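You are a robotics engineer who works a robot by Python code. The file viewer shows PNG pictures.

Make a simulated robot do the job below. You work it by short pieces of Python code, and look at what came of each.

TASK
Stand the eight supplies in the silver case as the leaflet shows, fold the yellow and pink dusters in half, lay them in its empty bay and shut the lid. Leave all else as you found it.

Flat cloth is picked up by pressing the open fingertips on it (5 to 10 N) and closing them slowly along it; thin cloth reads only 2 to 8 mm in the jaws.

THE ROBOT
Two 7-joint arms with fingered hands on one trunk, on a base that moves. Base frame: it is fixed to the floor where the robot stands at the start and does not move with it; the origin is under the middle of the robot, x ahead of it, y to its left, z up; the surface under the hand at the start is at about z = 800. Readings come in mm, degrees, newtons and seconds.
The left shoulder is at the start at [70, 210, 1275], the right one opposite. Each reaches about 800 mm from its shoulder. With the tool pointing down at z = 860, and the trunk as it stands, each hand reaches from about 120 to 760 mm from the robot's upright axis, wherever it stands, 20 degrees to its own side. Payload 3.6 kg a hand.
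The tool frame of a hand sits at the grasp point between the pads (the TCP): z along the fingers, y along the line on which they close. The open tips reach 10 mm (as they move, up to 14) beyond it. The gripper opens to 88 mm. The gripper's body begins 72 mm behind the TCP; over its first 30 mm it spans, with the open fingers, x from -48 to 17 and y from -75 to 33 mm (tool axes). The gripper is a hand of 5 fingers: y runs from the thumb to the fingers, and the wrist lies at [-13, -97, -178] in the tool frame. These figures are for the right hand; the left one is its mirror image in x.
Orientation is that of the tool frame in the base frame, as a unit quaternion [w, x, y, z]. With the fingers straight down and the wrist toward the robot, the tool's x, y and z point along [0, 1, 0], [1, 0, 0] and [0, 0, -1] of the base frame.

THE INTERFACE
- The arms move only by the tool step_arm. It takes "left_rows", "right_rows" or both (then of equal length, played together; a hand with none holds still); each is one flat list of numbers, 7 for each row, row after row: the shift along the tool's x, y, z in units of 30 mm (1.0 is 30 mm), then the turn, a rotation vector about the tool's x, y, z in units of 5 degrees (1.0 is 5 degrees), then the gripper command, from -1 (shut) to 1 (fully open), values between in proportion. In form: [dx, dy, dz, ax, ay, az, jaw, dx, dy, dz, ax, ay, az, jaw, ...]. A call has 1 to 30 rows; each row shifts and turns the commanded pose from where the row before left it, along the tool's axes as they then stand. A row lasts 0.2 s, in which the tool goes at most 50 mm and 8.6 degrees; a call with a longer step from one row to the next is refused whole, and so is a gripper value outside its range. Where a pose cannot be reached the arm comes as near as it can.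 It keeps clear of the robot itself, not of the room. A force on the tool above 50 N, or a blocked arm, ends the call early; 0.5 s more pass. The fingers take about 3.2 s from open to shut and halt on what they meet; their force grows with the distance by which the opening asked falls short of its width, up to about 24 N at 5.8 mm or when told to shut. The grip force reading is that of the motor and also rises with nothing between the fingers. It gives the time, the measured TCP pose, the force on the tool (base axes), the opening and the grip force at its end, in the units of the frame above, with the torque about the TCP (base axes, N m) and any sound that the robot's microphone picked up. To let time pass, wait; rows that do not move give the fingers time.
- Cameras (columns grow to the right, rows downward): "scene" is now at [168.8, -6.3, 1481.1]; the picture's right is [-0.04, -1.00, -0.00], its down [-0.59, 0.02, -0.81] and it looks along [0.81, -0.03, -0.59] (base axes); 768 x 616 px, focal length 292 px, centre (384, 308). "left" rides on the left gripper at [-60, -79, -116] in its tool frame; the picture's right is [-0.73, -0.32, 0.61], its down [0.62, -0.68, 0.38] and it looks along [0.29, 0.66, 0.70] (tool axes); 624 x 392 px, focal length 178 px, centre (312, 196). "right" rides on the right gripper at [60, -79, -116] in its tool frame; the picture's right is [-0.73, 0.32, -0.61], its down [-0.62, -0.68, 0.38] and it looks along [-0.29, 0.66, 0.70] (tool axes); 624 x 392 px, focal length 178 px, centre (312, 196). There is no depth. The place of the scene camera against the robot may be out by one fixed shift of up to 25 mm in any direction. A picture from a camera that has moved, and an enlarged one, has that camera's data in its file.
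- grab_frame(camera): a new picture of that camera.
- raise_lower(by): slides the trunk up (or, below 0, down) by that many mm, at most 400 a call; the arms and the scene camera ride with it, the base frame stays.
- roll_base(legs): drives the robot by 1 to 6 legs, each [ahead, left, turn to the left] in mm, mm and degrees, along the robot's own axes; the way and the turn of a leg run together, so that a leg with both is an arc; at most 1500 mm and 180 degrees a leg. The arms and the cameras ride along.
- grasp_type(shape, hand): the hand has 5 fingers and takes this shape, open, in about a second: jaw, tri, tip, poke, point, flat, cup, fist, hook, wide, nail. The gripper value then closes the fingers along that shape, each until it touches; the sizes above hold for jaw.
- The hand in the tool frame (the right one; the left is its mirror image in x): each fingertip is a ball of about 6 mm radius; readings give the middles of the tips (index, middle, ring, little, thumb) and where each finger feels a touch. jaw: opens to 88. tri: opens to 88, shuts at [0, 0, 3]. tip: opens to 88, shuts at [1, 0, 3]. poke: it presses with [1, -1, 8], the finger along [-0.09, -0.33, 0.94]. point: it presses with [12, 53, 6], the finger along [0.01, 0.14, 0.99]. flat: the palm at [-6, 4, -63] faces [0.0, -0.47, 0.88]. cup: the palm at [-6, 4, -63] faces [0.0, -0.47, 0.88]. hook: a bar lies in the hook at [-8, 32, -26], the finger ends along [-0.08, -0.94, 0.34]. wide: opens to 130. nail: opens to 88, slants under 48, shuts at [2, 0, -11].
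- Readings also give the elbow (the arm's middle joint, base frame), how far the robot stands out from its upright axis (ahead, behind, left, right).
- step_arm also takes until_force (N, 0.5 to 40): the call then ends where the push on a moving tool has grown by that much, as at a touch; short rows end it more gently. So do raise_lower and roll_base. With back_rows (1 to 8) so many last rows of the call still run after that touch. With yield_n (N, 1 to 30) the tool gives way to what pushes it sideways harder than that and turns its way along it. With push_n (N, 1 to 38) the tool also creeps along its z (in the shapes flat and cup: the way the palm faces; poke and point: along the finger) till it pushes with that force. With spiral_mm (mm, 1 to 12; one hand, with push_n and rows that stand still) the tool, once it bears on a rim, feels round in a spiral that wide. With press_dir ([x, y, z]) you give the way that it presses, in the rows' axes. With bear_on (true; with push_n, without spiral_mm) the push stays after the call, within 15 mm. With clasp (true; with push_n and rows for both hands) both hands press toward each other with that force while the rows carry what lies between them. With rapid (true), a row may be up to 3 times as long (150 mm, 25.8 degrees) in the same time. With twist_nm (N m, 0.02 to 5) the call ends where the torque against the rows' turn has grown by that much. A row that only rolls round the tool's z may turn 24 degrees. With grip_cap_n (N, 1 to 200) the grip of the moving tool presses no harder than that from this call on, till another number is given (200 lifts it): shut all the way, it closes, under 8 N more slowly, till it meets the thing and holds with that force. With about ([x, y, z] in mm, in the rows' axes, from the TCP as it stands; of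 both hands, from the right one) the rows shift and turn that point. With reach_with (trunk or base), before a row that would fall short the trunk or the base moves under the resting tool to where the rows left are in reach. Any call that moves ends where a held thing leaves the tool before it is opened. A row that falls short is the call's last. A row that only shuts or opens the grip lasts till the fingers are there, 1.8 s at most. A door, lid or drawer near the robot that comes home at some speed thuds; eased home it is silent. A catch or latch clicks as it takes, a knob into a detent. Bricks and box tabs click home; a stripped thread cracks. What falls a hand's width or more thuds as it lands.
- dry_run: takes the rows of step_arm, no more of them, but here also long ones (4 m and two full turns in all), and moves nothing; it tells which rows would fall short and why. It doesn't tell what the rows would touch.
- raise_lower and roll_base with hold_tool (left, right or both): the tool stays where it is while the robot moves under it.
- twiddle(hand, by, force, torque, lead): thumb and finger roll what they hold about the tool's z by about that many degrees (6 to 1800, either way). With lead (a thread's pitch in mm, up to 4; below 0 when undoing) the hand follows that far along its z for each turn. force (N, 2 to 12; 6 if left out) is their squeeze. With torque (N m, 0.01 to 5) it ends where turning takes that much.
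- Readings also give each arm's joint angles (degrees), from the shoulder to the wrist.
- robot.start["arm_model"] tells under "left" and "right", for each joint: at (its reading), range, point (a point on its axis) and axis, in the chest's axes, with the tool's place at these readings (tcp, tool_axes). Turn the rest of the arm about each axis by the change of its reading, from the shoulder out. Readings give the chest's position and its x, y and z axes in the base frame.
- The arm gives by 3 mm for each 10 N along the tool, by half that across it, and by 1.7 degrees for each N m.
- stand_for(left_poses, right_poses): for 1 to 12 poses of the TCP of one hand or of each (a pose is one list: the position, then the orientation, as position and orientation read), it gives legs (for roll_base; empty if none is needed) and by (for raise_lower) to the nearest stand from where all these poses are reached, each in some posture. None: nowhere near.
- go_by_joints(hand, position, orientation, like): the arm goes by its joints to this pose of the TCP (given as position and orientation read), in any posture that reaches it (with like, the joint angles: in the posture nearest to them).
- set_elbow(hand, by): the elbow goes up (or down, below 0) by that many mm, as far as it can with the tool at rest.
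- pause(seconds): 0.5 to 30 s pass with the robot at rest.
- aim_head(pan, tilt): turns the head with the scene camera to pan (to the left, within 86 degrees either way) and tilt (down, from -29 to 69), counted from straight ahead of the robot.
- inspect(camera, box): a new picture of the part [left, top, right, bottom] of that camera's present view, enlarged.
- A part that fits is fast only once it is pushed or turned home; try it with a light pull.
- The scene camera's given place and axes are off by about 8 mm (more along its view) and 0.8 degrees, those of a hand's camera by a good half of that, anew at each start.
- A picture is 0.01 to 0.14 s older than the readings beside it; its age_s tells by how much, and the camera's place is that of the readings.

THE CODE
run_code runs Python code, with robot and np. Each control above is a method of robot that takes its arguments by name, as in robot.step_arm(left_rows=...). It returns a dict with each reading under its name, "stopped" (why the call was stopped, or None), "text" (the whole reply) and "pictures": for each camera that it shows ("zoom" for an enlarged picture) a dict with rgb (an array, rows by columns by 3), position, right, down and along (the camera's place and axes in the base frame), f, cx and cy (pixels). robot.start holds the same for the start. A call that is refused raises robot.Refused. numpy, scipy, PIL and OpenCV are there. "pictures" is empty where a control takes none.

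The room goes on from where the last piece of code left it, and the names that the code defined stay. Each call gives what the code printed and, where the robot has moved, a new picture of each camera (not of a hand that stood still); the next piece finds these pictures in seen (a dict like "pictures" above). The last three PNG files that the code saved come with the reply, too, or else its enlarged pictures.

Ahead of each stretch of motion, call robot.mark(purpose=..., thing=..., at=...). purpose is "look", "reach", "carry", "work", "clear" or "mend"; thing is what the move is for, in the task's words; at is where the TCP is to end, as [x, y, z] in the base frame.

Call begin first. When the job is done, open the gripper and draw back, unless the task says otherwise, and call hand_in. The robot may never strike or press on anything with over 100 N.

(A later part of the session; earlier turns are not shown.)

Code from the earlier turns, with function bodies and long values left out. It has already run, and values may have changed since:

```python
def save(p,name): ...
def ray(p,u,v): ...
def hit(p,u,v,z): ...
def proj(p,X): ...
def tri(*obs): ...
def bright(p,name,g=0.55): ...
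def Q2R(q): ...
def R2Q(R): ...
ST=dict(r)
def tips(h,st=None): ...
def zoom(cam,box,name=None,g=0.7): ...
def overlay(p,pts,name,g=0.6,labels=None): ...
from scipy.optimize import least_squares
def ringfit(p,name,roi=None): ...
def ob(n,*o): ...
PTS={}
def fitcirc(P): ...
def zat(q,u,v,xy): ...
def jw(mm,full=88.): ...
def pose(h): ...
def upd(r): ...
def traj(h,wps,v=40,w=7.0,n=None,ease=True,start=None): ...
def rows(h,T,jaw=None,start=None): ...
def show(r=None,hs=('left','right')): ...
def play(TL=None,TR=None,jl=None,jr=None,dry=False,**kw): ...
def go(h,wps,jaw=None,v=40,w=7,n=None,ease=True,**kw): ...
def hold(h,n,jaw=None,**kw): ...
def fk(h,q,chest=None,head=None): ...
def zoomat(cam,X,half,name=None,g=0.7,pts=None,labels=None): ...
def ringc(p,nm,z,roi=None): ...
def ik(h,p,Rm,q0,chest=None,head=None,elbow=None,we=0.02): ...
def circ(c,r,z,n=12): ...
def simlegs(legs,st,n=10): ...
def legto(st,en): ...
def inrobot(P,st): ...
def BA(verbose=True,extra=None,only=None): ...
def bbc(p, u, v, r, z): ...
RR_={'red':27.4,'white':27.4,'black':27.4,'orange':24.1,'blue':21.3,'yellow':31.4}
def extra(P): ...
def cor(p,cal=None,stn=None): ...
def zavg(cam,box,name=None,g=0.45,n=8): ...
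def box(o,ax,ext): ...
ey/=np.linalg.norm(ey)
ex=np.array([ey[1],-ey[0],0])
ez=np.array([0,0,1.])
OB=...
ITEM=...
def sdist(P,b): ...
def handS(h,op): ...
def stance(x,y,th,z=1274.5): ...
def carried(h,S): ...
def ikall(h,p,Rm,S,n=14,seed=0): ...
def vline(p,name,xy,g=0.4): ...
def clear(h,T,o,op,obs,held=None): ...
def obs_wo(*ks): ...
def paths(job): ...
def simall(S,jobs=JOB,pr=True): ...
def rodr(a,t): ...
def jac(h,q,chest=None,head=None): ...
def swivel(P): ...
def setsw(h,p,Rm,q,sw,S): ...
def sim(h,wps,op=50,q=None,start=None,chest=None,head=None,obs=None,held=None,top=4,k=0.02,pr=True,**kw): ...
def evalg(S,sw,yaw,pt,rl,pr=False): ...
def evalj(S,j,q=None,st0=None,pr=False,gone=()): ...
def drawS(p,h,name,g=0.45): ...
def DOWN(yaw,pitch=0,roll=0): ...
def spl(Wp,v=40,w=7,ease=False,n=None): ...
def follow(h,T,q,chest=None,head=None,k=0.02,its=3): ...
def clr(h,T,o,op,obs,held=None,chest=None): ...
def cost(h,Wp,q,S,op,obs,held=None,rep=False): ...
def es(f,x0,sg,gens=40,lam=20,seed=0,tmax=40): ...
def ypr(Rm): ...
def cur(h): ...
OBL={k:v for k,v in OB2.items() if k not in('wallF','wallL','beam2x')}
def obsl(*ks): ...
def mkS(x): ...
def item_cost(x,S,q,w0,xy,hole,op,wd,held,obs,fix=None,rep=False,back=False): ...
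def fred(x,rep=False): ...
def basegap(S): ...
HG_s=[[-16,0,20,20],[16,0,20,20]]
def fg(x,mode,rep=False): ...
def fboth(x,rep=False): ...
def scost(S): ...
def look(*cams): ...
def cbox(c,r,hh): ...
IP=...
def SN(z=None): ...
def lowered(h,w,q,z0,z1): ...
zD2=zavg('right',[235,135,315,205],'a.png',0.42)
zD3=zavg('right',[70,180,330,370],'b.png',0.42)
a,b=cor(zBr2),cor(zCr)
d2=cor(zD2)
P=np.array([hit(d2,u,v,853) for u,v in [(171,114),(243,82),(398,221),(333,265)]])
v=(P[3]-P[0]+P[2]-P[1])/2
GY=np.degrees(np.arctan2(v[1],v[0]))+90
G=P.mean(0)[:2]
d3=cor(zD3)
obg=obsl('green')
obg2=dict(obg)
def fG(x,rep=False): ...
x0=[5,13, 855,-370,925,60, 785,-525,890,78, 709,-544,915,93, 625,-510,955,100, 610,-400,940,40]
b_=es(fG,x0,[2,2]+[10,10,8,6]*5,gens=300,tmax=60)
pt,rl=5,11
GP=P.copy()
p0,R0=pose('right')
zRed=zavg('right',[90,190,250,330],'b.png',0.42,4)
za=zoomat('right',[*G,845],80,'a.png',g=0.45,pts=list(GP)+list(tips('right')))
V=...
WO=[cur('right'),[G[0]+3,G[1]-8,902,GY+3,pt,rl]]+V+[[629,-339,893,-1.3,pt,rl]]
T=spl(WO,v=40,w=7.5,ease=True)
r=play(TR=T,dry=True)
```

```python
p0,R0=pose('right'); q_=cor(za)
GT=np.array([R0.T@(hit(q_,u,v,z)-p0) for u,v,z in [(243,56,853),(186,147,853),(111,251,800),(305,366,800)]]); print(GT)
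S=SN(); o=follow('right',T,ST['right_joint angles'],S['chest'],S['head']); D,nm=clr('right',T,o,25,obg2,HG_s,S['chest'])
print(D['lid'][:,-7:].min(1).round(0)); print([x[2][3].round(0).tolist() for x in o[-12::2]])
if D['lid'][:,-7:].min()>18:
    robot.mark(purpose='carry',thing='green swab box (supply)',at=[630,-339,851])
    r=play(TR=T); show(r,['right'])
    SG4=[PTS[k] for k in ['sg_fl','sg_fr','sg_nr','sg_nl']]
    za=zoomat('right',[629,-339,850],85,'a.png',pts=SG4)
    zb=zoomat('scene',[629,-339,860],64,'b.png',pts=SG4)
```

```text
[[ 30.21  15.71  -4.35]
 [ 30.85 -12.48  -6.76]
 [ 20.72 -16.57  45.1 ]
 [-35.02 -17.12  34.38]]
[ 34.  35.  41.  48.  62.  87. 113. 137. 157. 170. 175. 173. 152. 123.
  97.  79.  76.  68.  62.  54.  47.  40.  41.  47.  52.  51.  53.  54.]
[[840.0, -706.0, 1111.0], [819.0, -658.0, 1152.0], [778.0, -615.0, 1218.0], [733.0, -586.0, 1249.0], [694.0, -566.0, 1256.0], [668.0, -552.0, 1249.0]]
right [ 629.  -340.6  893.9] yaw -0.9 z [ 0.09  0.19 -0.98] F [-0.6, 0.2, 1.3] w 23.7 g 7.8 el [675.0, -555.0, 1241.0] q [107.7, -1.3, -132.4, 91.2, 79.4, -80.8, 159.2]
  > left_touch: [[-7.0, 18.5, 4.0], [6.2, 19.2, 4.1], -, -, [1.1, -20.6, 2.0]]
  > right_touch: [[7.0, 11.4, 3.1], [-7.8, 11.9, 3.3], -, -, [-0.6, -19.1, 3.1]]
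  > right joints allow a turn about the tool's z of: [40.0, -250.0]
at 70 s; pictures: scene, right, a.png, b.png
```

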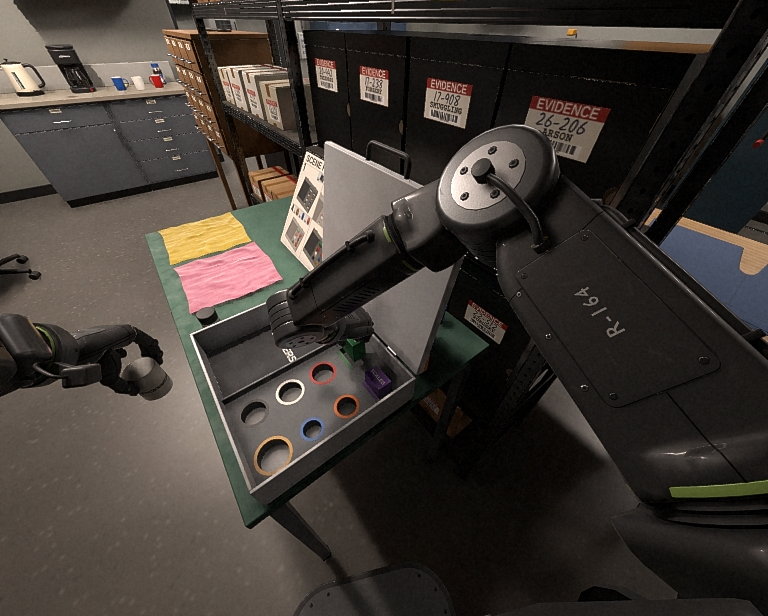

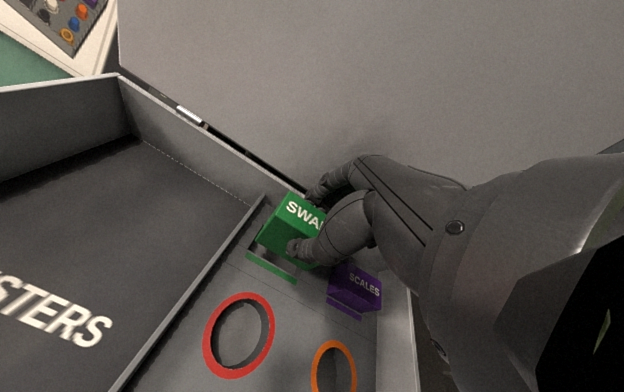

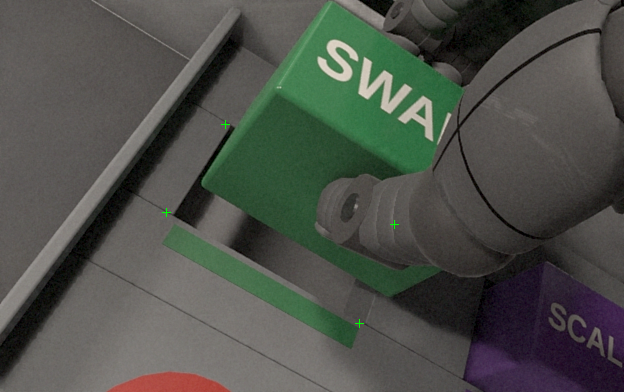

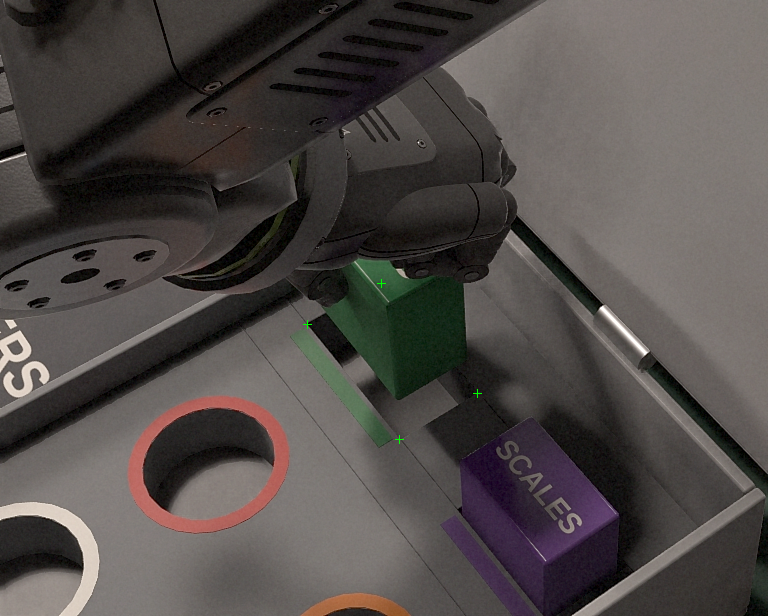

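```python
qa,qb=cor(za),cor(zb); p0,R0=pose('right')
print('from grip',[(p0+R0@x).round(1) for x in GT])
print('tri bnr',tri((qa,391,296),(qb,397,400)))
for z in (850,852): print(z,'hand',hit(qa,202,183,z),hit(qa,391,296,z),'scene',hit(qb,397,400,z),hit(qb,467,359,z))
print('top',hit(qa,279,90,905),hit(qa,333,0,905),hit(qb,388,303,905))
print('slot hand',[hit(qa,u,v,831.7).round(1) for u,v in [(233,127),(174,214),(361,321)]],'\nslot fit',SG4)
print(ST['right_fingertips'])
```

```text
from grip [array([ 644.2, -312. ,  905.2]), array([ 615.9, -311.4,  905.3]), array([ 616.4, -311.5,  852.3]), array([ 615. , -368.2,  852.2])]
tri bnr (array([ 613.5, -369.4,  852.7]), [0.2, 0.2])
850 hand [ 616.84 -311.11  850.  ] [ 614.93 -370.47  850.  ] scene [ 614.26 -367.76  850.  ] [ 643.45 -368.52  850.  ]
852 hand [ 615.88 -311.04  852.  ] [ 614.   -369.68  852.  ] scene [ 613.57 -369.01  852.  ] [ 642.64 -369.76  852.  ]
top [ 615.18 -312.68  905.  ] [ 644.52 -313.11  905.  ] [ 614.03 -368.99  905.  ]
slot hand [array([ 646.3, -310.9,  831.7]), array([ 614. , -309.6,  831.7]), array([ 612.7, -371.1,  831.7])] 
slot fit [array([ 645.83, -308.22,  831.74]), array([ 644.96, -371.34,  831.7 ]), array([ 611.95, -370.7 ,  831.77]), array([ 613.36, -307.5 ,  831.71])]
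[[6.9, 17.0, 3.8], [-8.5, 15.8, 4.4], [-20.8, -4.2, -55.9], [-30.6, -4.6, -59.2], [0.1, -22.2, 2.7]]
at 70 s; pictures: none, as the robot has not moved
```

```python
T=spl([cur('right'),[629.2,-340.3,880,-0.7,pt,rl],[629.2,-340.3,847,-0.7,pt,rl]],v=5)
r=play(TR=T,dry=True)
if 'every row' in r['text']:
    r=play(TR=T,until_force=5); show(r,['right']); print(ST['right_ft_torque'])
    za=zoomat('right',[629,-339,850],85,'a.png',pts=SG4)
```

```text
10 every row is in reach
right fingertips at the last pose, as now bent (base frame): [[646.0, -333.0, 847.0], [646.0, -348.0, 843.0], [621.0, -371.0, 896.0], [620.0, -382.0, 898.0], [608.0, -340.0, 842.0]]
STOPPED stopped in row 10 (right hand): the force on the tool changed by as much as was asked; the commanded pose now lies on the row's line, as far along as the tool got
right [ 628.6 -340.6  851.2] yaw -0.8 z [ 0.09  0.19 -0.98] F [-3.3, -0.1, 2.4] w 23.4 g 8.7 el [674.0, -548.0, 1205.0] q [101.0, -2.1, -133.4, 87.6, 74.8, -80.4, 160.9]
  > left_touch: [[-6.7, 19.5, 4.5], [5.4, 18.3, 3.1], -, -, [-1.7, -22.0, 2.7]]
  > right_touch: [[6.7, 12.1, 3.4], [-8.1, 12.7, 3.5], -, -, [-1.0, -16.8, 2.9]]
  > right joints allow a turn about the tool's z of: [40.0, -250.0]
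  > stopped in row 10 (right hand): the force on the tool changed by as much as was asked; the commanded pose now lies on the row's line, as far along as the tool got
[0.01, -0.03, 0.0]
at 72 s; pictures: scene, right, a.png
```

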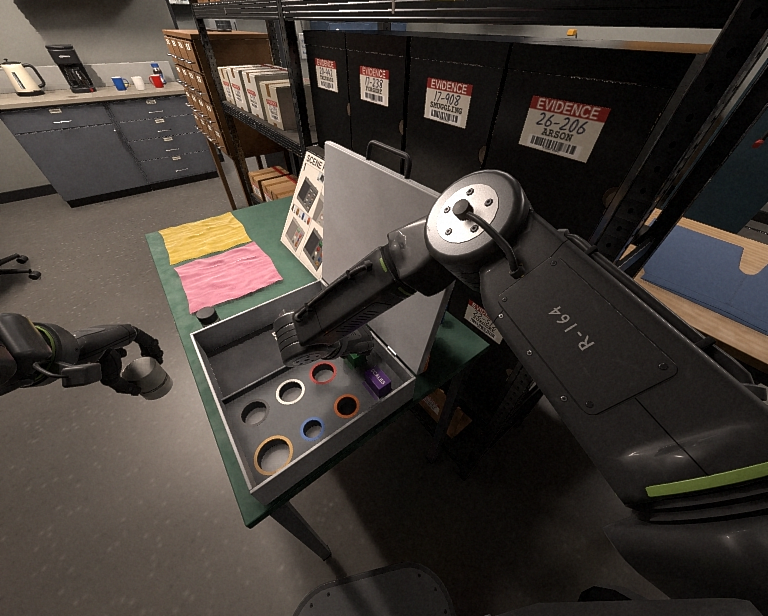

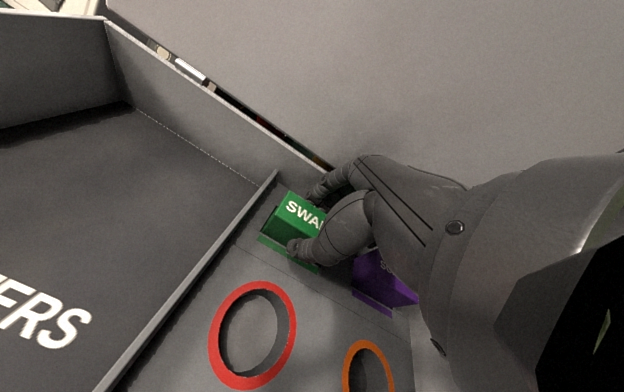

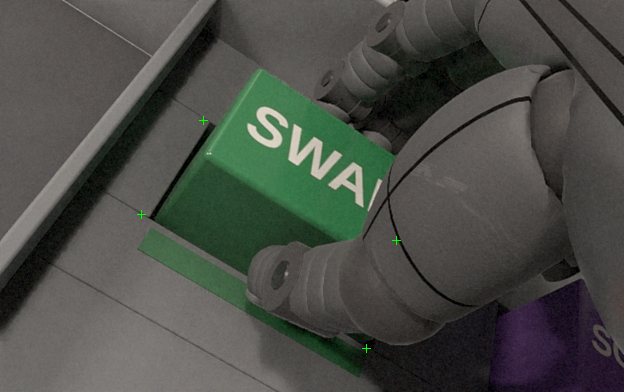

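```python
robot.mark(purpose='clear',thing='green swab box (supply)',at=[615,-345,905])
w=cur('right'); T=spl([w,[w[0]-5.5,w[1],w[2],w[3],w[4]+1.5,w[5]]],n=4); 
T2=spl([[w[0]-5.5,w[1],w[2],w[3],w[4]+1.5,w[5]],[w[0]-6,w[1],w[2]+25,w[3],w[4]+1,w[5]],[615,-345,905,5,5,11]],v=22)
r=play(TR=T+T2,jr=jw(37)); show(r,['right'])
q_=cor(zRed); print(fitcirc(np.array([hit(q_,u,v,852) for u,v in [(152,207),(200,128),(300,91),(370,103),(409,160),(160,178),(250,100)]])))
za=zoomat('right',[629,-339,850],100,'a.png',pts=SG4)
```

```text
right [ 616.2 -344.6  904.5] yaw 5.1 z [ 0.07  0.2  -0.98] F [-0.3, 0.6, -0.8] w 35.6 g 0.1 el [676.0, -559.0, 1252.0] q [109.9, -0.8, -131.5, 95.8, 77.0, -79.9, 157.8]
  > left_touch: [[-5.7, 19.9, 4.2], [5.5, 19.3, 3.9], -, -, [0.1, -20.7, 2.8]]
  > right joints allow a turn about the tool's z of: [50.0, -250.0]
(array([ 753.98, -247.96]), np.float64(20.93375306602725))
at 74 s; pictures: scene, right, a.png
```

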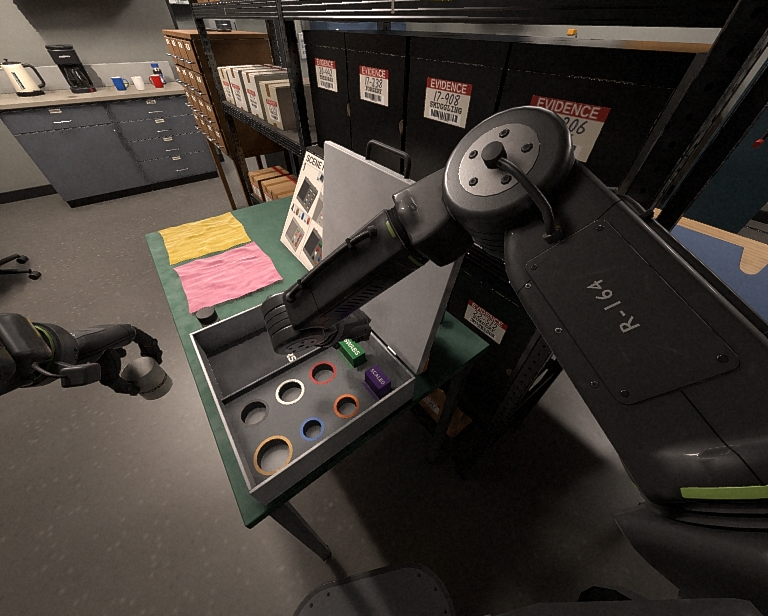

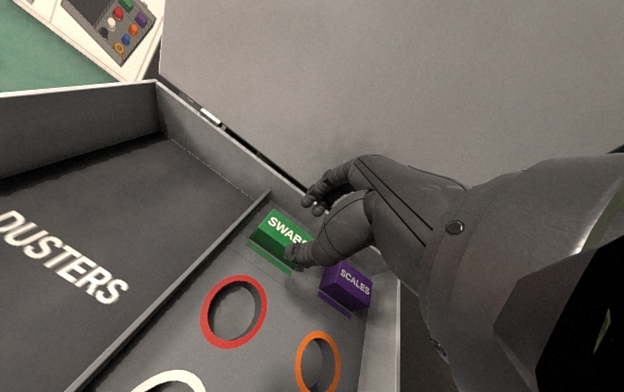

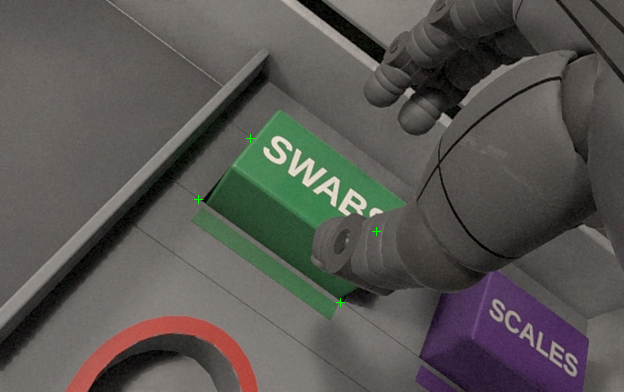

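```python
IP['red']=np.array([753.7,-247.6]); IP['orange']=np.array([740.1,-435.8]); IP['blue']=np.array([874.3,-362]); IP['tape']=np.array([796.4,-346.4])
HOLE={k:PTS['r_'+k][:2].copy() for k in RR_}
INC={'green':box([614,-370,800],[ex,ey,ez],[30,60,62]),'purple':ITEM['purple'],'divider':box([372,-294,800],[ex,ey,ez],[300,5,44])}
LANE={k:ITEM[k] for k in ['red','tape','orange','blue']}
def obsn(lane_wo=(),extra_=()):
    o={k:v for k,v in OBL.items() if k!='table'}; o['wallF']=OB['wallF']; o['table']=box([700,-492,760],[ex,ey,ez],[220,60,42])
    o.update(INC); o.update({k:v for k,v in LANE.items() if k not in lane_wo}); o.update(dict(extra_)); return o
def plan_item(nm,op,wd,zg,zp,x0,tmax=50,extra_=(),seed=0):
    xy=IP[nm]; hole=HOLE[nm]; S=SN(); w0=cur('right'); q0=ST['right_joint angles']; o_in=obsn((nm,)); o_out=obsn((nm,),extra_); o_out.pop('divider')
    def ways(x):
        yaw,pt,rl,yw2=x[:4]; A_=[list(x[4+4*i:8+4*i]) for i in range(4)]; B_=[list(x[20+4*i:24+4*i])+[pt,rl] for i in range(4)]
        A_=[a_+[w0[4]+(pt-w0[4])*f_,w0[5]+(rl-w0[5])*f_] for a_,f_ in zip(A_,(.3,.6,.8,1))]
        gr=[*xy,zg,yaw,pt,rl]
        return [w0]+A_+[[xy[0]+x[36],xy[1]-4,zg+45,yaw,pt,rl],[*xy,zg+25,yaw,pt,rl],gr],[gr,[xy[0]+x[36],xy[1]-4,zg+45,yaw,pt,rl]]+B_+[[*hole,zp+42,yw2,pt,rl],[*hole,zp,yw2,pt,rl]]
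    def f(x,rep=False):
        a_,b_=ways(x); c1,q=cost('right',a_,q0,S,op,o_in,rep=rep); c2,q=cost('right',b_,q,S,wd-4,o_out,[[0,0,zg-800-wd/2,wd/2+2],[0,0,5,wd/2]],rep=rep)
        return c1+c2+max(0,abs(x[1])-8)**2*3+max(0,abs(x[2])-16)**2*2+0.1*(x[1]**2+x[2]**2)+x[36]**2*.1
    b_=es(f,x0,[8,2,4,8]+[10,10,8,6]*8+[3],gens=600,lam=24,tmax=tmax,seed=seed); print(nm,round(b_[0]),b_[1].round(0)); f(b_[1],True)
    return b_[1],ways(b_[1])
x0=[121,7,5,100, 590,-420,950,76, 655,-530,920,97, 750,-535,885,108, 825,-400,912,102, 825,-400,912,102, 745,-535,885,110, 700,-550,905,118, 610,-515,950,122, 5]
XR,(WA,WB)=plan_item('red',58,41,842,852,x0,tmax=80,extra_=[('white',cbox(HOLE['white'],21,62))])
```

```text
red 439 [ 121.    8.    2.   95.  628. -401.  926.   66.  626. -526.  893.  111.
  708. -563.  881.  100.  807. -369.  946.  102.  784. -416.  940.  119.
  768. -512.  936.  115.  686. -545.  931.  119.  596. -509.  944.  125.
    4.]
   n 29 err 2 jm [51. 25.  1.  4. 33.  3. 18.] dq 15 q [ 76.  21. -96.  41. 131. -44. -61.] el [ 768. -613. 1092.] 
       [(12, 'lid', 'knk', 27), (15, 'wallR', 'tip', 15), (17, 'leaf2', 'knk', 28), (20, 'leaf', 'knk', 28), (26, 'tape', 'thumb', 28)]
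   n 19 err 0 jm [ 75.  48.  37.   5.  35.  26. 105.] dq 12 q [ 73.  29. -99. 106.  31. -52.  67.] el [ 795. -646. 1082.] 
       [(12, 'lid', 'knk', 8), (21, 'wallR', 'held', 13), (30, 'post', 'wrist', 6), (30, 'white', 'held', 18), (32, 'leaf', 'knk', 0)]
at 74 s; pictures: none, as the robot has not moved
```

```python
pt,rl=7,3; xy=IP['red']
def chk(h,Wp,op,obs,held=None,q=None):
    return cost(h,Wp,ST[h+'_joint angles'] if q is None else q,SN(),op,obs,held,rep=True)[1]
for mid in ([[615,-405,930,62,6,9],[635,-525,905,108,6,6],[725,-560,890,103,7,4],[800,-410,925,105,pt,rl]],[[610,-400,930,55,6,9],[640,-510,915,105,6,6],[730,-550,890,105,7,4],[795,-420,920,110,pt,rl]]):
    WA=[cur('right')]+mid+[[xy[0]+6,xy[1]-8,892,120,pt,rl],[*xy,868,121,pt,rl]]
    q=chk('right',WA+[[*xy,842,121,pt,rl]],58,obsn(('red',)))
    T=spl(WA,w=7.5,ease=True); o=follow('right',T,ST['right_joint angles'],SN()['chest'],SN()['head']); print([x[2][3].round(0).tolist() for x in o[::3]])
    r=play(TR=T,dry=True)
p0,R0=pose('left'); print(ST['left_fingertips'])
WLs=[cur('left'),[420,-320,960,50,0,0],[*HOLE['white'],895,48,0,0]]
ql=chk('left',WLs+[[*HOLE['white'],850,48,0,0]],35,obsn(),[[0,0,20,22]])
```

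```text
n 28 err 2 jm [49. 25.  1.  5. 30.  3. 17.] dq 21 q [ 76.  20. -98.  38. 134. -45. -62.] el [ 762. -608. 1093.] 
       [(12, 'lid', 'knk', 26), (16, 'leaf2', 'knk', 27), (19, 'leaf', 'knk', 27), (23, 'wallR', 'tip', 15), (26, 'tape', 'thumb', 27)]
[[676.0, -559.0, 1257.0], [706.0, -583.0, 1280.0], [747.0, -619.0, 1294.0], [793.0, -667.0, 1289.0], [836.0, -731.0, 1268.0], [868.0, -865.0, 1195.0], [863.0, -899.0, 1182.0], [865.0, -791.0, 1208.0], [831.0, -679.0, 1161.0], [774.0, -614.0, 1109.0]]
28 every row is in reach
right fingertips at the last pose, as now bent (base frame): [[735.0, -231.0, 868.0], [748.0, -223.0, 868.0], [780.0, -246.0, 913.0], [789.0, -242.0, 918.0], [767.0, -270.0, 862.0]]
   n 27 err 2 jm [48. 25.  1.  6. 27.  3. 17.] dq 23 q [  77.   20. -101.   38.  137.  -45.  -63.] el [ 762. -607. 1096.] 
       [(0, 'lid', 'knk', 15), (16, 'leaf2', 'knk', 26), (19, 'leaf', 'knk', 26), (22, 'wallR', 'tip', 15), (23, 'wallB', 'tip', 15)]
[[675.0, -559.0, 1257.0], [704.0, -582.0, 1282.0], [744.0, -619.0, 1297.0], [792.0, -667.0, 1291.0], [836.0, -733.0, 1271.0], [866.0, -877.0, 1192.0], [867.0, -863.0, 1199.0], [860.0, -753.0, 1194.0], [802.0, -638.0, 1142.0]]
27 every row is in reach
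right fingertips at the last pose, as now bent (base frame): [[735.0, -231.0, 868.0], [748.0, -223.0, 868.0], [780.0, -246.0, 913.0], [789.0, -242.0, 918.0], [767.0, -270.0, 862.0]]
[[-7.5, 23.2, 4.2], [8.5, 22.5, 3.9], [20.8, -3.2, -54.8], [31.2, -3.6, -58.9], [0.2, -25.2, 2.2]]
   n 7 err 2 jm [78. 65. 45. 11. 18. 11. 50.] dq 7 q [  77.   42. -102.  119. -146.   65. -102.] el [ 131. -344. 1103.] 
       [(11, 'divider', 'tip', 6), (55, 'wallF', 'held', 1), (74, 'wallR', 'cam', 6), (93, 'green', 'knk', 6), (100, 'self', 'upper', 0)]
at 74 s; pictures: scene
```

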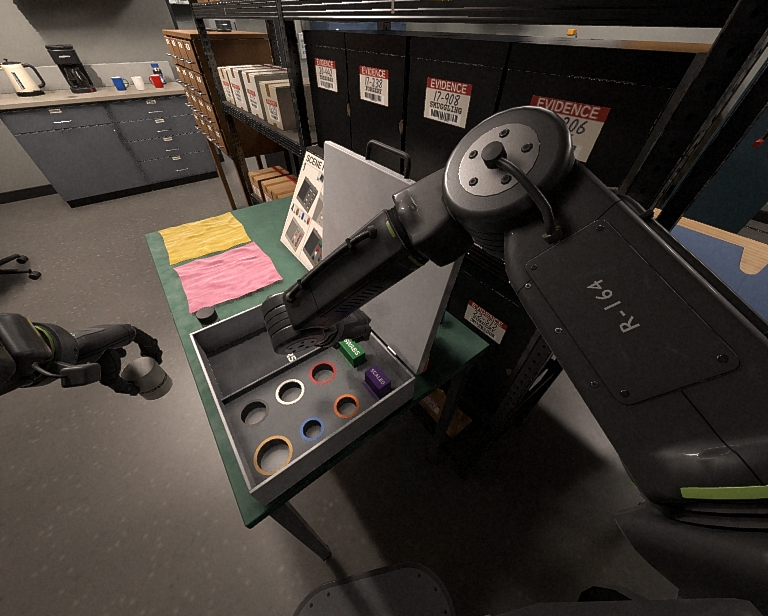

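```python
def spheres(h,T,op):
    S=SN(); o=follow(h,T,ST[h+'_joint angles'],S['chest'],S['head']); nm,A=handS(h,op)
    Ps=np.array([p for p,_ in T]); Rs=np.array([r_ for _,r_ in T]); J=np.array([x[2] for x in o])
    P=np.einsum('nij,kj->nki',Rs,A[:,:3])+Ps[:,None]; fa=J[:,3,None]+(J[:,5]-J[:,3])[:,None]*np.array([0,.25,.45,.65,.85])[None,:,None]
    return np.concatenate([P,fa],1),np.r_[A[:,3],64,52,42,40,40]
def armgap(TL,TR,opl=45,opr=45):
    N=max(len(TL),len(TR)); TL=TL+[TL[-1]]*(N-len(TL)); TR=TR+[TR[-1]]*(N-len(TR))
    A,ra=spheres('left',TL,opl); B,rb=spheres('right',TR,opr)
    return (np.linalg.norm(A[:,:,None]-B[:,None],axis=3)-ra[:,None]-rb[None]).min((1,2)).round(0)
TR=spl([cur('right'),[615,-405,930,62,6,9],[635,-525,905,108,6,6],[735,-562,890,103,7,4]],w=7.5,ease=True)
TL=spl([cur('left'),[420,-320,960,50,0,0],[HOLE['white'][0]+.6,HOLE['white'][1]+.7,890,48,0,0]],v=32,ease=True)
TL=[pose('left')]*(len(TR)+1-len(TL))+TL
print(len(TR),armgap(TL,TR)); r=play(TL,TR,jr=jw(58),dry=True)
if 'every row' in r['text'] and armgap(TL,TR).min()>40:
    robot.mark(purpose='carry',thing='white powder jar (supply)',at=[482.5,-336,850])
    r=play(TL,TR,jr=jw(58)); show(r)
    za=zoomat('left',[*HOLE['white'],850],85,'a.png',g=0.5,pts=circ(HOLE['white'],22.7,831.8))
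    zb=zoomat('scene',[*HOLE['white'],850],64,'b.png',pts=circ(HOLE['white'],22.7,831.8))
```

```text
19 [121. 127. 139. 153. 165. 169. 176. 187. 201. 218. 237. 250. 256. 251.
 238. 243. 252. 253. 251. 244.]
20 every row is in reach
left fingertips at the last pose, as now bent (base frame): [[504.0, -324.0, 887.0], [492.0, -315.0, 887.0], [465.0, -325.0, 946.0], [457.0, -319.0, 950.0], [466.0, -355.0, 889.0]]
right fingertips at the last pose, as now bent (base frame): [[722.0, -540.0, 889.0], [737.0, -537.0, 889.0], [761.0, -568.0, 934.0], [771.0, -568.0, 938.0], [740.0, -587.0, 884.0]]
left [ 482.9 -336.1  890.7] yaw 48.1 z [-0.  0. -1.] F [0.5, -0.5, -0.3] w 34.1 g 9.7 el [125.0, -344.0, 1123.0] q [81.0, 44.2, -98.9, 122.7, -139.9, 67.9, -104.8]
right [ 734.6 -562.1  889.9] yaw 102.8 z [-0.1   0.1  -0.99] F [-0.4, 0.3, 1.0] w 60.3 g 0.1 el [855.0, -938.0, 1156.0] q [109.0, 87.6, -134.2, 132.9, 67.7, -27.3, 12.8]
  > left_touch: [[-6.3, 19.6, 2.9], [5.4, 18.6, 2.9], -, -, [-0.5, -21.0, 1.8]]
  > left joints allow a turn about the tool's z of: [40.0, -130.0]
  > right joints allow a turn about the tool's z of: [0.0, 0.0]
at 80 s; pictures: scene, right, left, a.png, b.png
```

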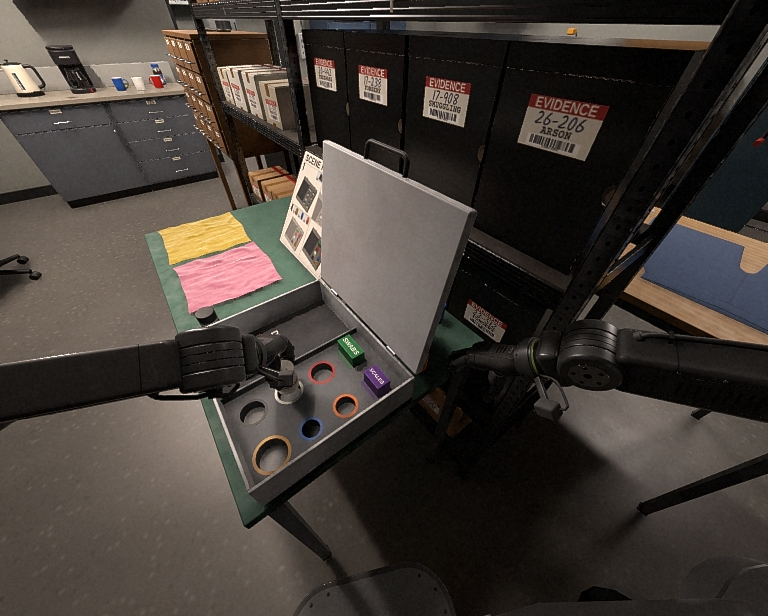

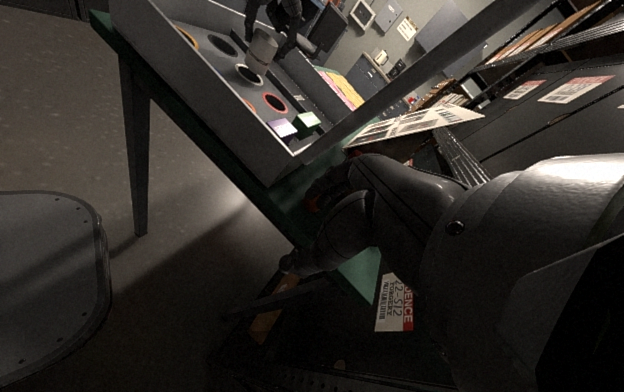

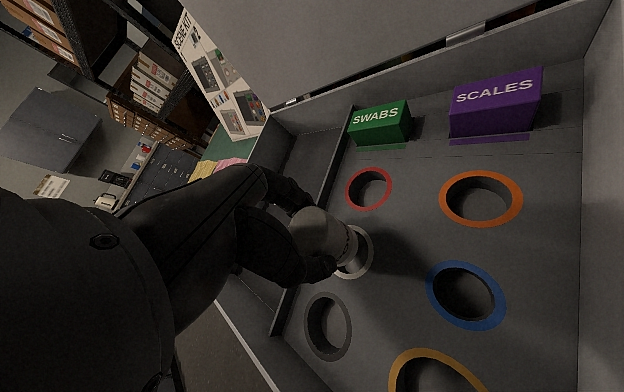

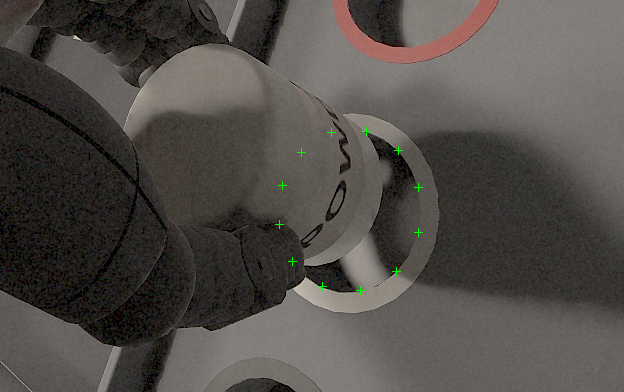

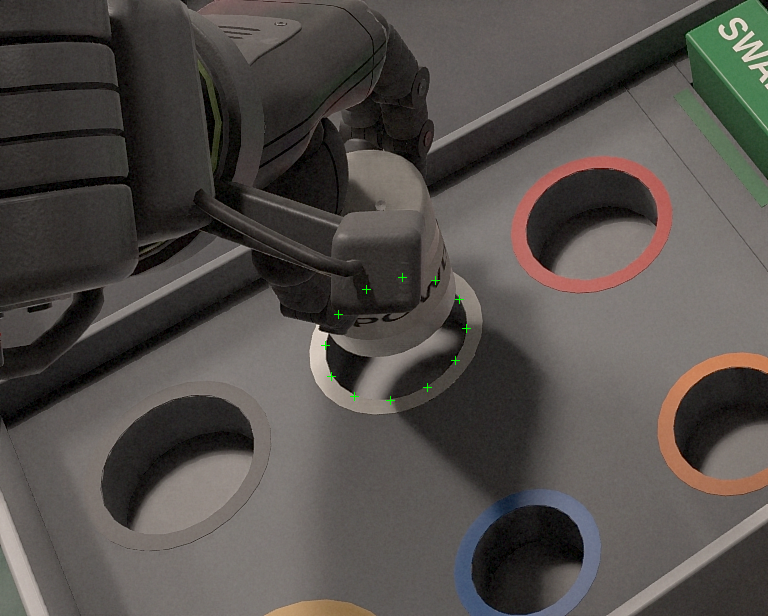

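```python
def fitc(p,pts,z,r_):
    P=np.array([hit(cor(p),u,v,z)[:2] for u,v in pts]); c0=fitcirc(np.c_[P,P[:,0]])[0]
    s_=least_squares(lambda c:np.linalg.norm(P-c,axis=1)-r_,c0); return s_.x,np.abs(s_.fun).max().round(1),fitcirc(np.c_[P,P[:,0]])
zb_=pose('left')[0][2]-41
c1=fitc(za,[(365,135),(380,170),(378,200),(360,240),(330,263),(305,266)],zb_,20.3); c2=fitc(zb,[(455,295),(445,322),(415,347),(380,356),(345,347),(330,332)],zb_,20.3); print(c1,c2,HOLE['white'])
d=HOLE['white']-(c1[0]+c2[0])/2; print(d)
if np.linalg.norm(d)<4:
    w=cur('left'); w2=[w[0]+d[0],w[1]+d[1],878,48,0,0]; w3=[*w2[:2],846,48,0,0]
    r=play(TL=spl([w,w2,w3],v=5),until_force=5); show(r,['left'])
```

```text
(array([ 484.12, -335.05]), np.float64(0.3), (array([ 484.29, -334.19]), np.float64(20.996941600175447))) (array([ 485.46, -335.42]), np.float64(0.3), (array([ 485.48, -335.35]), np.float64(20.358627074883373))) [ 482.07 -336.71]
[-2.72 -1.48]
STOPPED stopped in row 10 (left hand): the force on the tool changed by as much as was asked; the commanded pose now lies on the row's line, as far along as the tool got
left [ 480.7 -337.4  850.9] yaw 48.1 z [-0.  0. -1.] F [-0.1, -0.7, 0.8] w 34.3 g 10.2 el [127.0, -348.0, 1101.0] q [76.2, 43.5, -101.0, 120.1, -146.3, 65.1, -103.1]
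  > left_touch: [[-5.9, 19.1, 2.1], [6.3, 17.1, 2.8], -, -, [-0.4, -22.3, 2.6]]
  > left joints allow a turn about the tool's z of: [40.0, -140.0]
  > stopped in row 10 (left hand): the force on the tool changed by as much as was asked; the commanded pose now lies on the row's line, as far along as the tool got
at 83 s; pictures: scene, left
```

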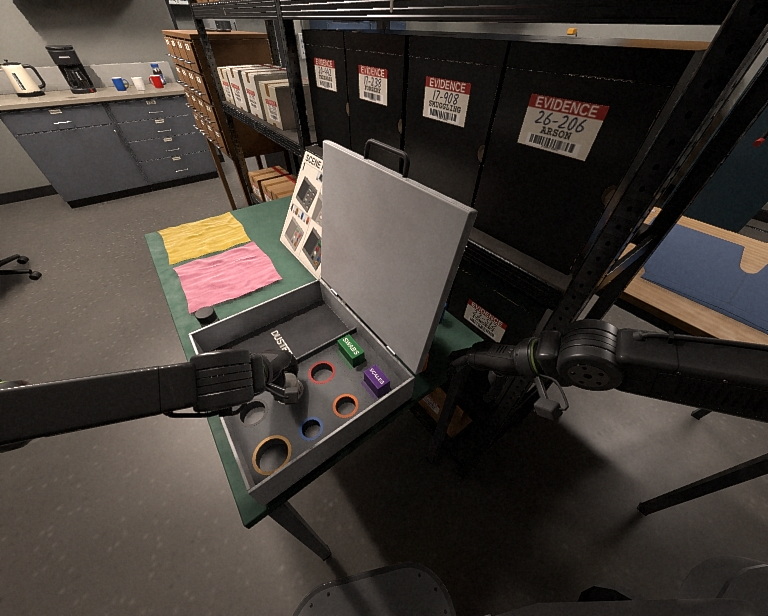

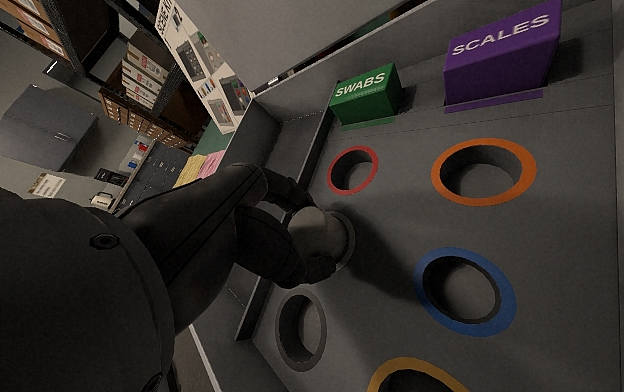

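```python
INC['white']=cbox(HOLE['white'],21,62)
BK=PTS['blackTop'][:2].copy(); w=cur('left'); oL=obsn(); oL['wallL']=OB['wallL']; oL.pop('white')
WA=[w,[w[0],w[1],895,50,0,0],[445,-170,925,62,0,0],[BK[0]+2,BK[1]-8,900,68,0,0],[*BK,880,68,0,0]]
q=chk('left',WA+[[*BK,841,68,0,0]],58,oL)
WB=[[*BK,841,68,0,0],[BK[0],BK[1]-8,925,68,0,0],[412,-160,940,70,0,0],[411,-310,915,74,0,0],[*HOLE['black'],890,75,0,0],[*HOLE['black'],850,75,0,0]]
oL['white']=INC['white']; chk('left',WB,44,oL,[[0,0,20,22]],q=q)
robot.mark(purpose='clear',thing='white powder jar (supply)',at=[481,-337,895])
r=hold('left',1,jaw=jw(50)); show(r,['left'])
robot.mark(purpose='reach',thing='black powder jar (supply)',at=[413,-35,841])
T=spl(WA,ease=True); r=play(TL=T,jl=[jw(50)]*3+[jw(60)]*(len(T)-3)); show(r,['left'])
za=zoomat('left',[*BK,850],85,'a.png',g=0.42,pts=circ(BK,20.5,853))
```

```text
n 11 err 2 jm [84. 55. 48. 22. 23. 11. 26.] dq 12 q [  77.   32.  -95.   49. -111.   41. -146.] el [ 189. -341. 1100.] 
       [(20, 'wallL', 'thumb', 10), (24, 'wallF', 'thumb', 10), (36, 'divider', 'tip', 0), (96, 'wallR', 'thumb', 0), (98, 'green', 'knk', 0)]
   n 11 err 2 jm [77. 57. 29. 13. 17.  1. 28.] dq 13 q [  88.   45. -118.  128. -147.   78.  -70.] el [ 117. -343. 1144.] 
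       [(5, 'divider', 'tip', 10), (12, 'wallF', 'curl', 10), (19, 'wallL', 'held', 3), (31, 'white', 'knk', 10), (78, 'wallR', 'cam', 10)]
left [ 480.2 -337.   850.3] yaw 48.1 z [-0.  0. -1.] F [0.1, -0.9, -0.4] w 50.1 g 0.1 el [126.0, -348.0, 1101.0] q [76.1, 43.6, -101.0, 120.1, -146.4, 65.0, -103.1]
  > left_mean force: [0.15, -0.89, 0.12]
  > right_mean force: [-0.4, 0.06, 0.74]
  > left joints allow a turn about the tool's z of: [40.0, -140.0]
left [414.  -35.4 879.6] yaw 68.0 z [ 0. -0. -1.] F [0.4, 0.2, 0.0] w 59.4 g 0.1 el [175.0, -338.0, 1116.0] q [79.8, 34.9, -91.7, 54.5, -112.8, 46.4, -145.2]
  > left joints allow a turn about the tool's z of: [10.0, -60.0]
at 88 s; pictures: scene, left, a.png
```

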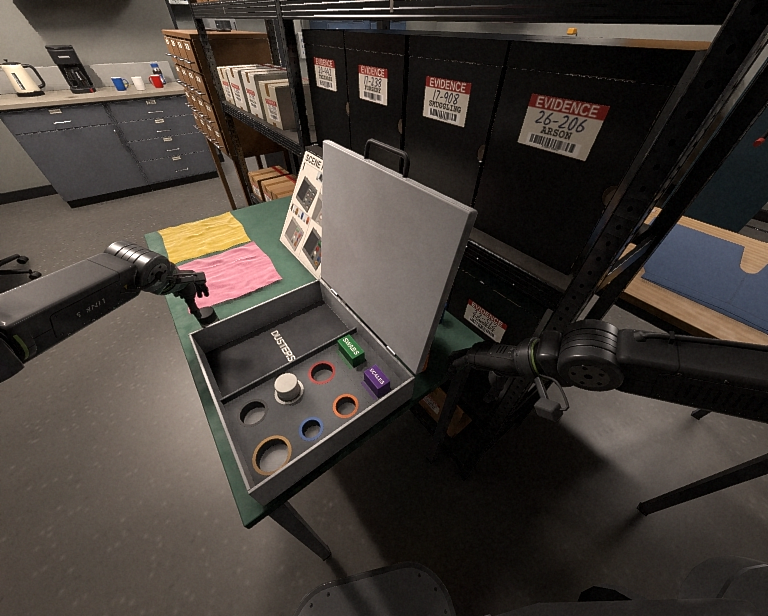

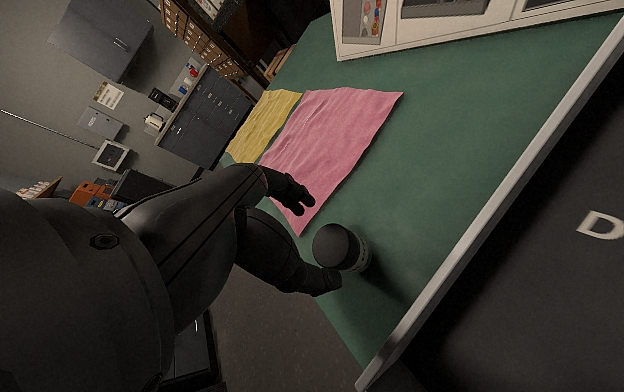

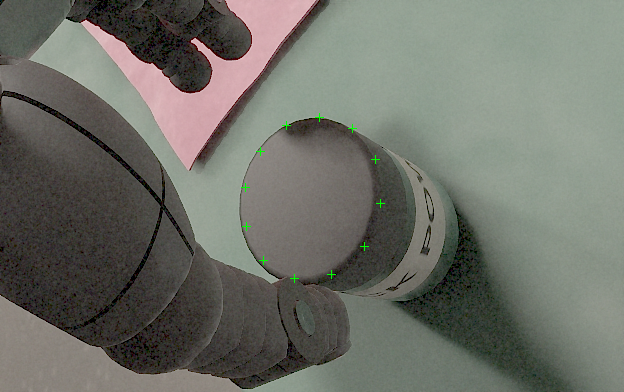

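```python
c=fitc(za,[(240,205),(262,146),(320,118),(250,248),(295,283)],852,20.6)[0]; print(c,BK)
BK=(c+BK)/2
r=play(TL=spl([cur('left'),[BK[0],BK[1],841,68,0,0]],v=12),until_force=8); show(r,['left'])
r=hold('left',1,jaw=-1,grip_cap_n=10); r=hold('left',2); show(r,['left'])
if 30<ST['left_width']<42:
    WB=[cur('left'),[BK[0],BK[1]-8,925,68,0,0],[412,-160,940,66,0,0],[411,-310,915,62,0,0],[HOLE['black'][0]-.5,HOLE['black'][1]-.5,888,60,0,0]]
    chk('left',WB+[[*HOLE['black'],850,60,0,0]],44,oL,[[0,0,20,22]])
    robot.mark(purpose='carry',thing='black powder jar (supply)',at=[410.6,-335.5,850])
    r=play(TL=spl(WB,ease=True)); show(r,['left'])
    za=zoomat('left',[*HOLE['black'],850],85,'a.png',g=0.45,pts=circ(HOLE['black'],22.7,831.8))
    zb=zoomat('scene',[*HOLE['black'],850],64,'b.png',g=0.55,pts=circ(HOLE['black'],22.7,831.8))
```

```text
[411.8  -33.92] [413.06 -34.99]
left [412.2 -34.  841.1] yaw 68.0 z [ 0. -0. -1.] F [0.9, -0.6, 0.2] w 59.4 g 0.1 el [186.0, -342.0, 1097.0] q [76.0, 32.5, -92.0, 49.4, -112.8, 41.9, -146.6]
  > left joints allow a turn about the tool's z of: [10.0, -50.0]
left [412.3 -34.1 841. ] yaw 68.0 z [ 0. -0. -1.] F [0.9, -0.6, 0.0] w 32.8 g 9.8 el [186.0, -342.0, 1097.0] q [76.0, 32.5, -92.0, 49.4, -112.8, 41.9, -146.5]
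  > left_mean force: [0.87, -0.42, 0.17]
  > left_touch: [[-7.3, 15.7, 3.9], [6.0, 16.2, 3.3], -, -, [-0.3, -25.2, 2.2]]
  > right_mean force: [-0.52, 0.12, 0.69]
  > left joints allow a turn about the tool's z of: [10.0, -50.0]
   n 11 err 2 jm [83. 58. 43. 12. 13.  7. 27.] dq 13 q [  76.   53. -104.  129. -151.   71.  -93.] el [  74. -362. 1107.] 
       [(6, 'divider', 'tip', 10), (9, 'wallF', 'thumb', 10), (19, 'wallL', 'held', 3), (20, 'white', 'knk', 10), (75, 'wallR', 'cam', 10)]
left [ 409.1 -337.   886.9] yaw 59.7 z [ 0.  0. -1.] F [0.7, 0.7, -0.8] w 32.6 g 10.1 el [65.0, -364.0, 1121.0] q [78.8, 55.8, -99.6, 133.0, -145.3, 74.1, -95.5]
  > left_touch: [[-7.3, 16.3, 4.0], [7.0, 15.8, 3.8], -, -, [-1.1, -25.2, 2.1]]
  > left joints allow a turn about the tool's z of: [50.0, -280.0]
at 95 s; pictures: scene, left, a.png, b.png
```

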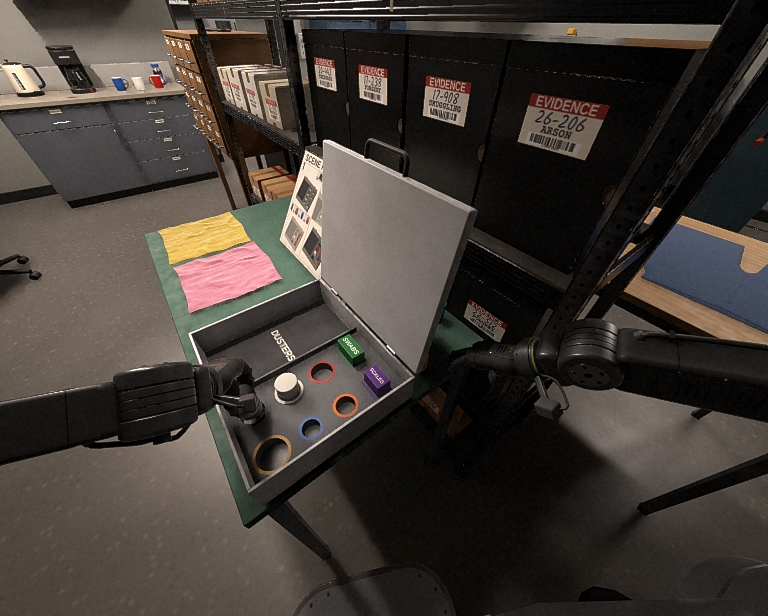

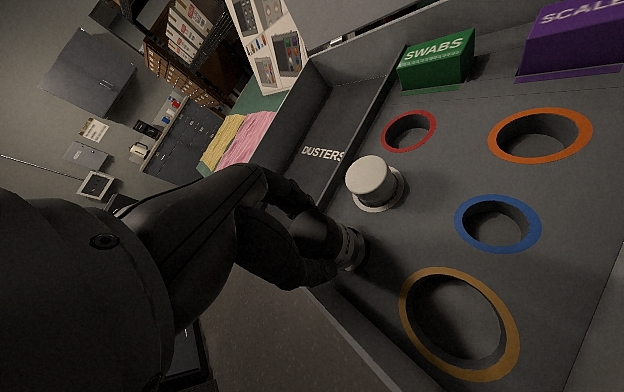

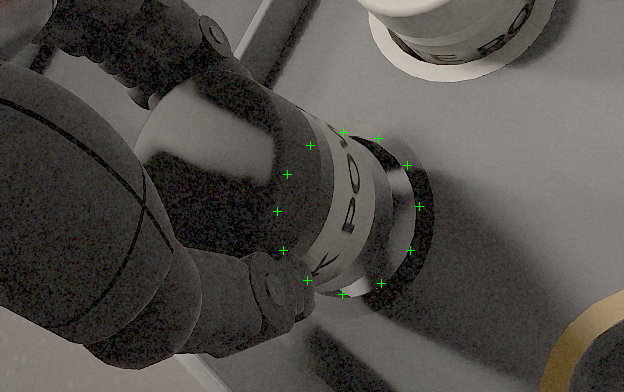

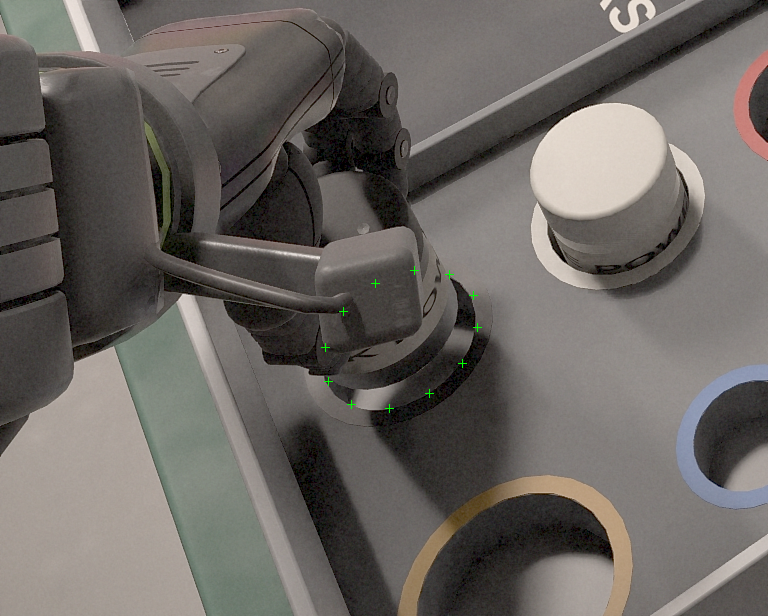

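```python
zb_=pose('left')[0][2]-41
c1=fitc(za,[(375,155),(389,180),(392,210),(385,245),(365,272),(335,289)],zb_,20.3); c2=fitc(zb,[(457,305),(453,330),(432,362),(400,383),(365,390),(338,384)],zb_,20.3); print(c1,c2,HOLE['black'])
d=HOLE['black']-(c1[0]+c2[0])/2; print(d)
if np.linalg.norm(d)<6 and np.linalg.norm(c1[0]-c2[0])<2.5:
    w=cur('left'); w2=[w[0]+d[0],w[1]+d[1],878,60,0,0]; w3=[*w2[:2],847,60,0,0]
    r=play(TL=spl([w,w2,w3],v=5),until_force=5); show(r,['left'])
```

```text
(array([ 408.97, -337.95]), np.float64(0.3), (array([ 408.81, -337.13]), np.float64(20.989672339111053))) (array([ 409.47, -338.65]), np.float64(0.2), (array([ 409.49, -339.03]), np.float64(20.003365021480555))) [ 410.56 -335.55]
[1.35 2.75]
STOPPED stopped in row 9 (left hand): the force on the tool changed by as much as was asked; the commanded pose now lies on the row's line, as far along as the tool got
left [ 411.  -334.1  851.3] yaw 59.7 z [ 0.  0. -1.] F [0.3, -0.1, 0.3] w 31.9 g 10.0 el [71.0, -365.0, 1103.0] q [74.4, 54.3, -101.5, 129.2, -150.9, 71.1, -94.2]
  > left_touch: [[-6.5, 16.1, 3.8], [6.8, 15.8, 3.8], -, -, [-0.2, -23.5, 2.3]]
  > left joints allow a turn about the tool's z of: [50.0, -280.0]
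  > stopped in row 9 (left hand): the force on the tool changed by as much as was asked; the commanded pose now lies on the row's line, as far along as the tool got
at 98 s; pictures: scene, left
```

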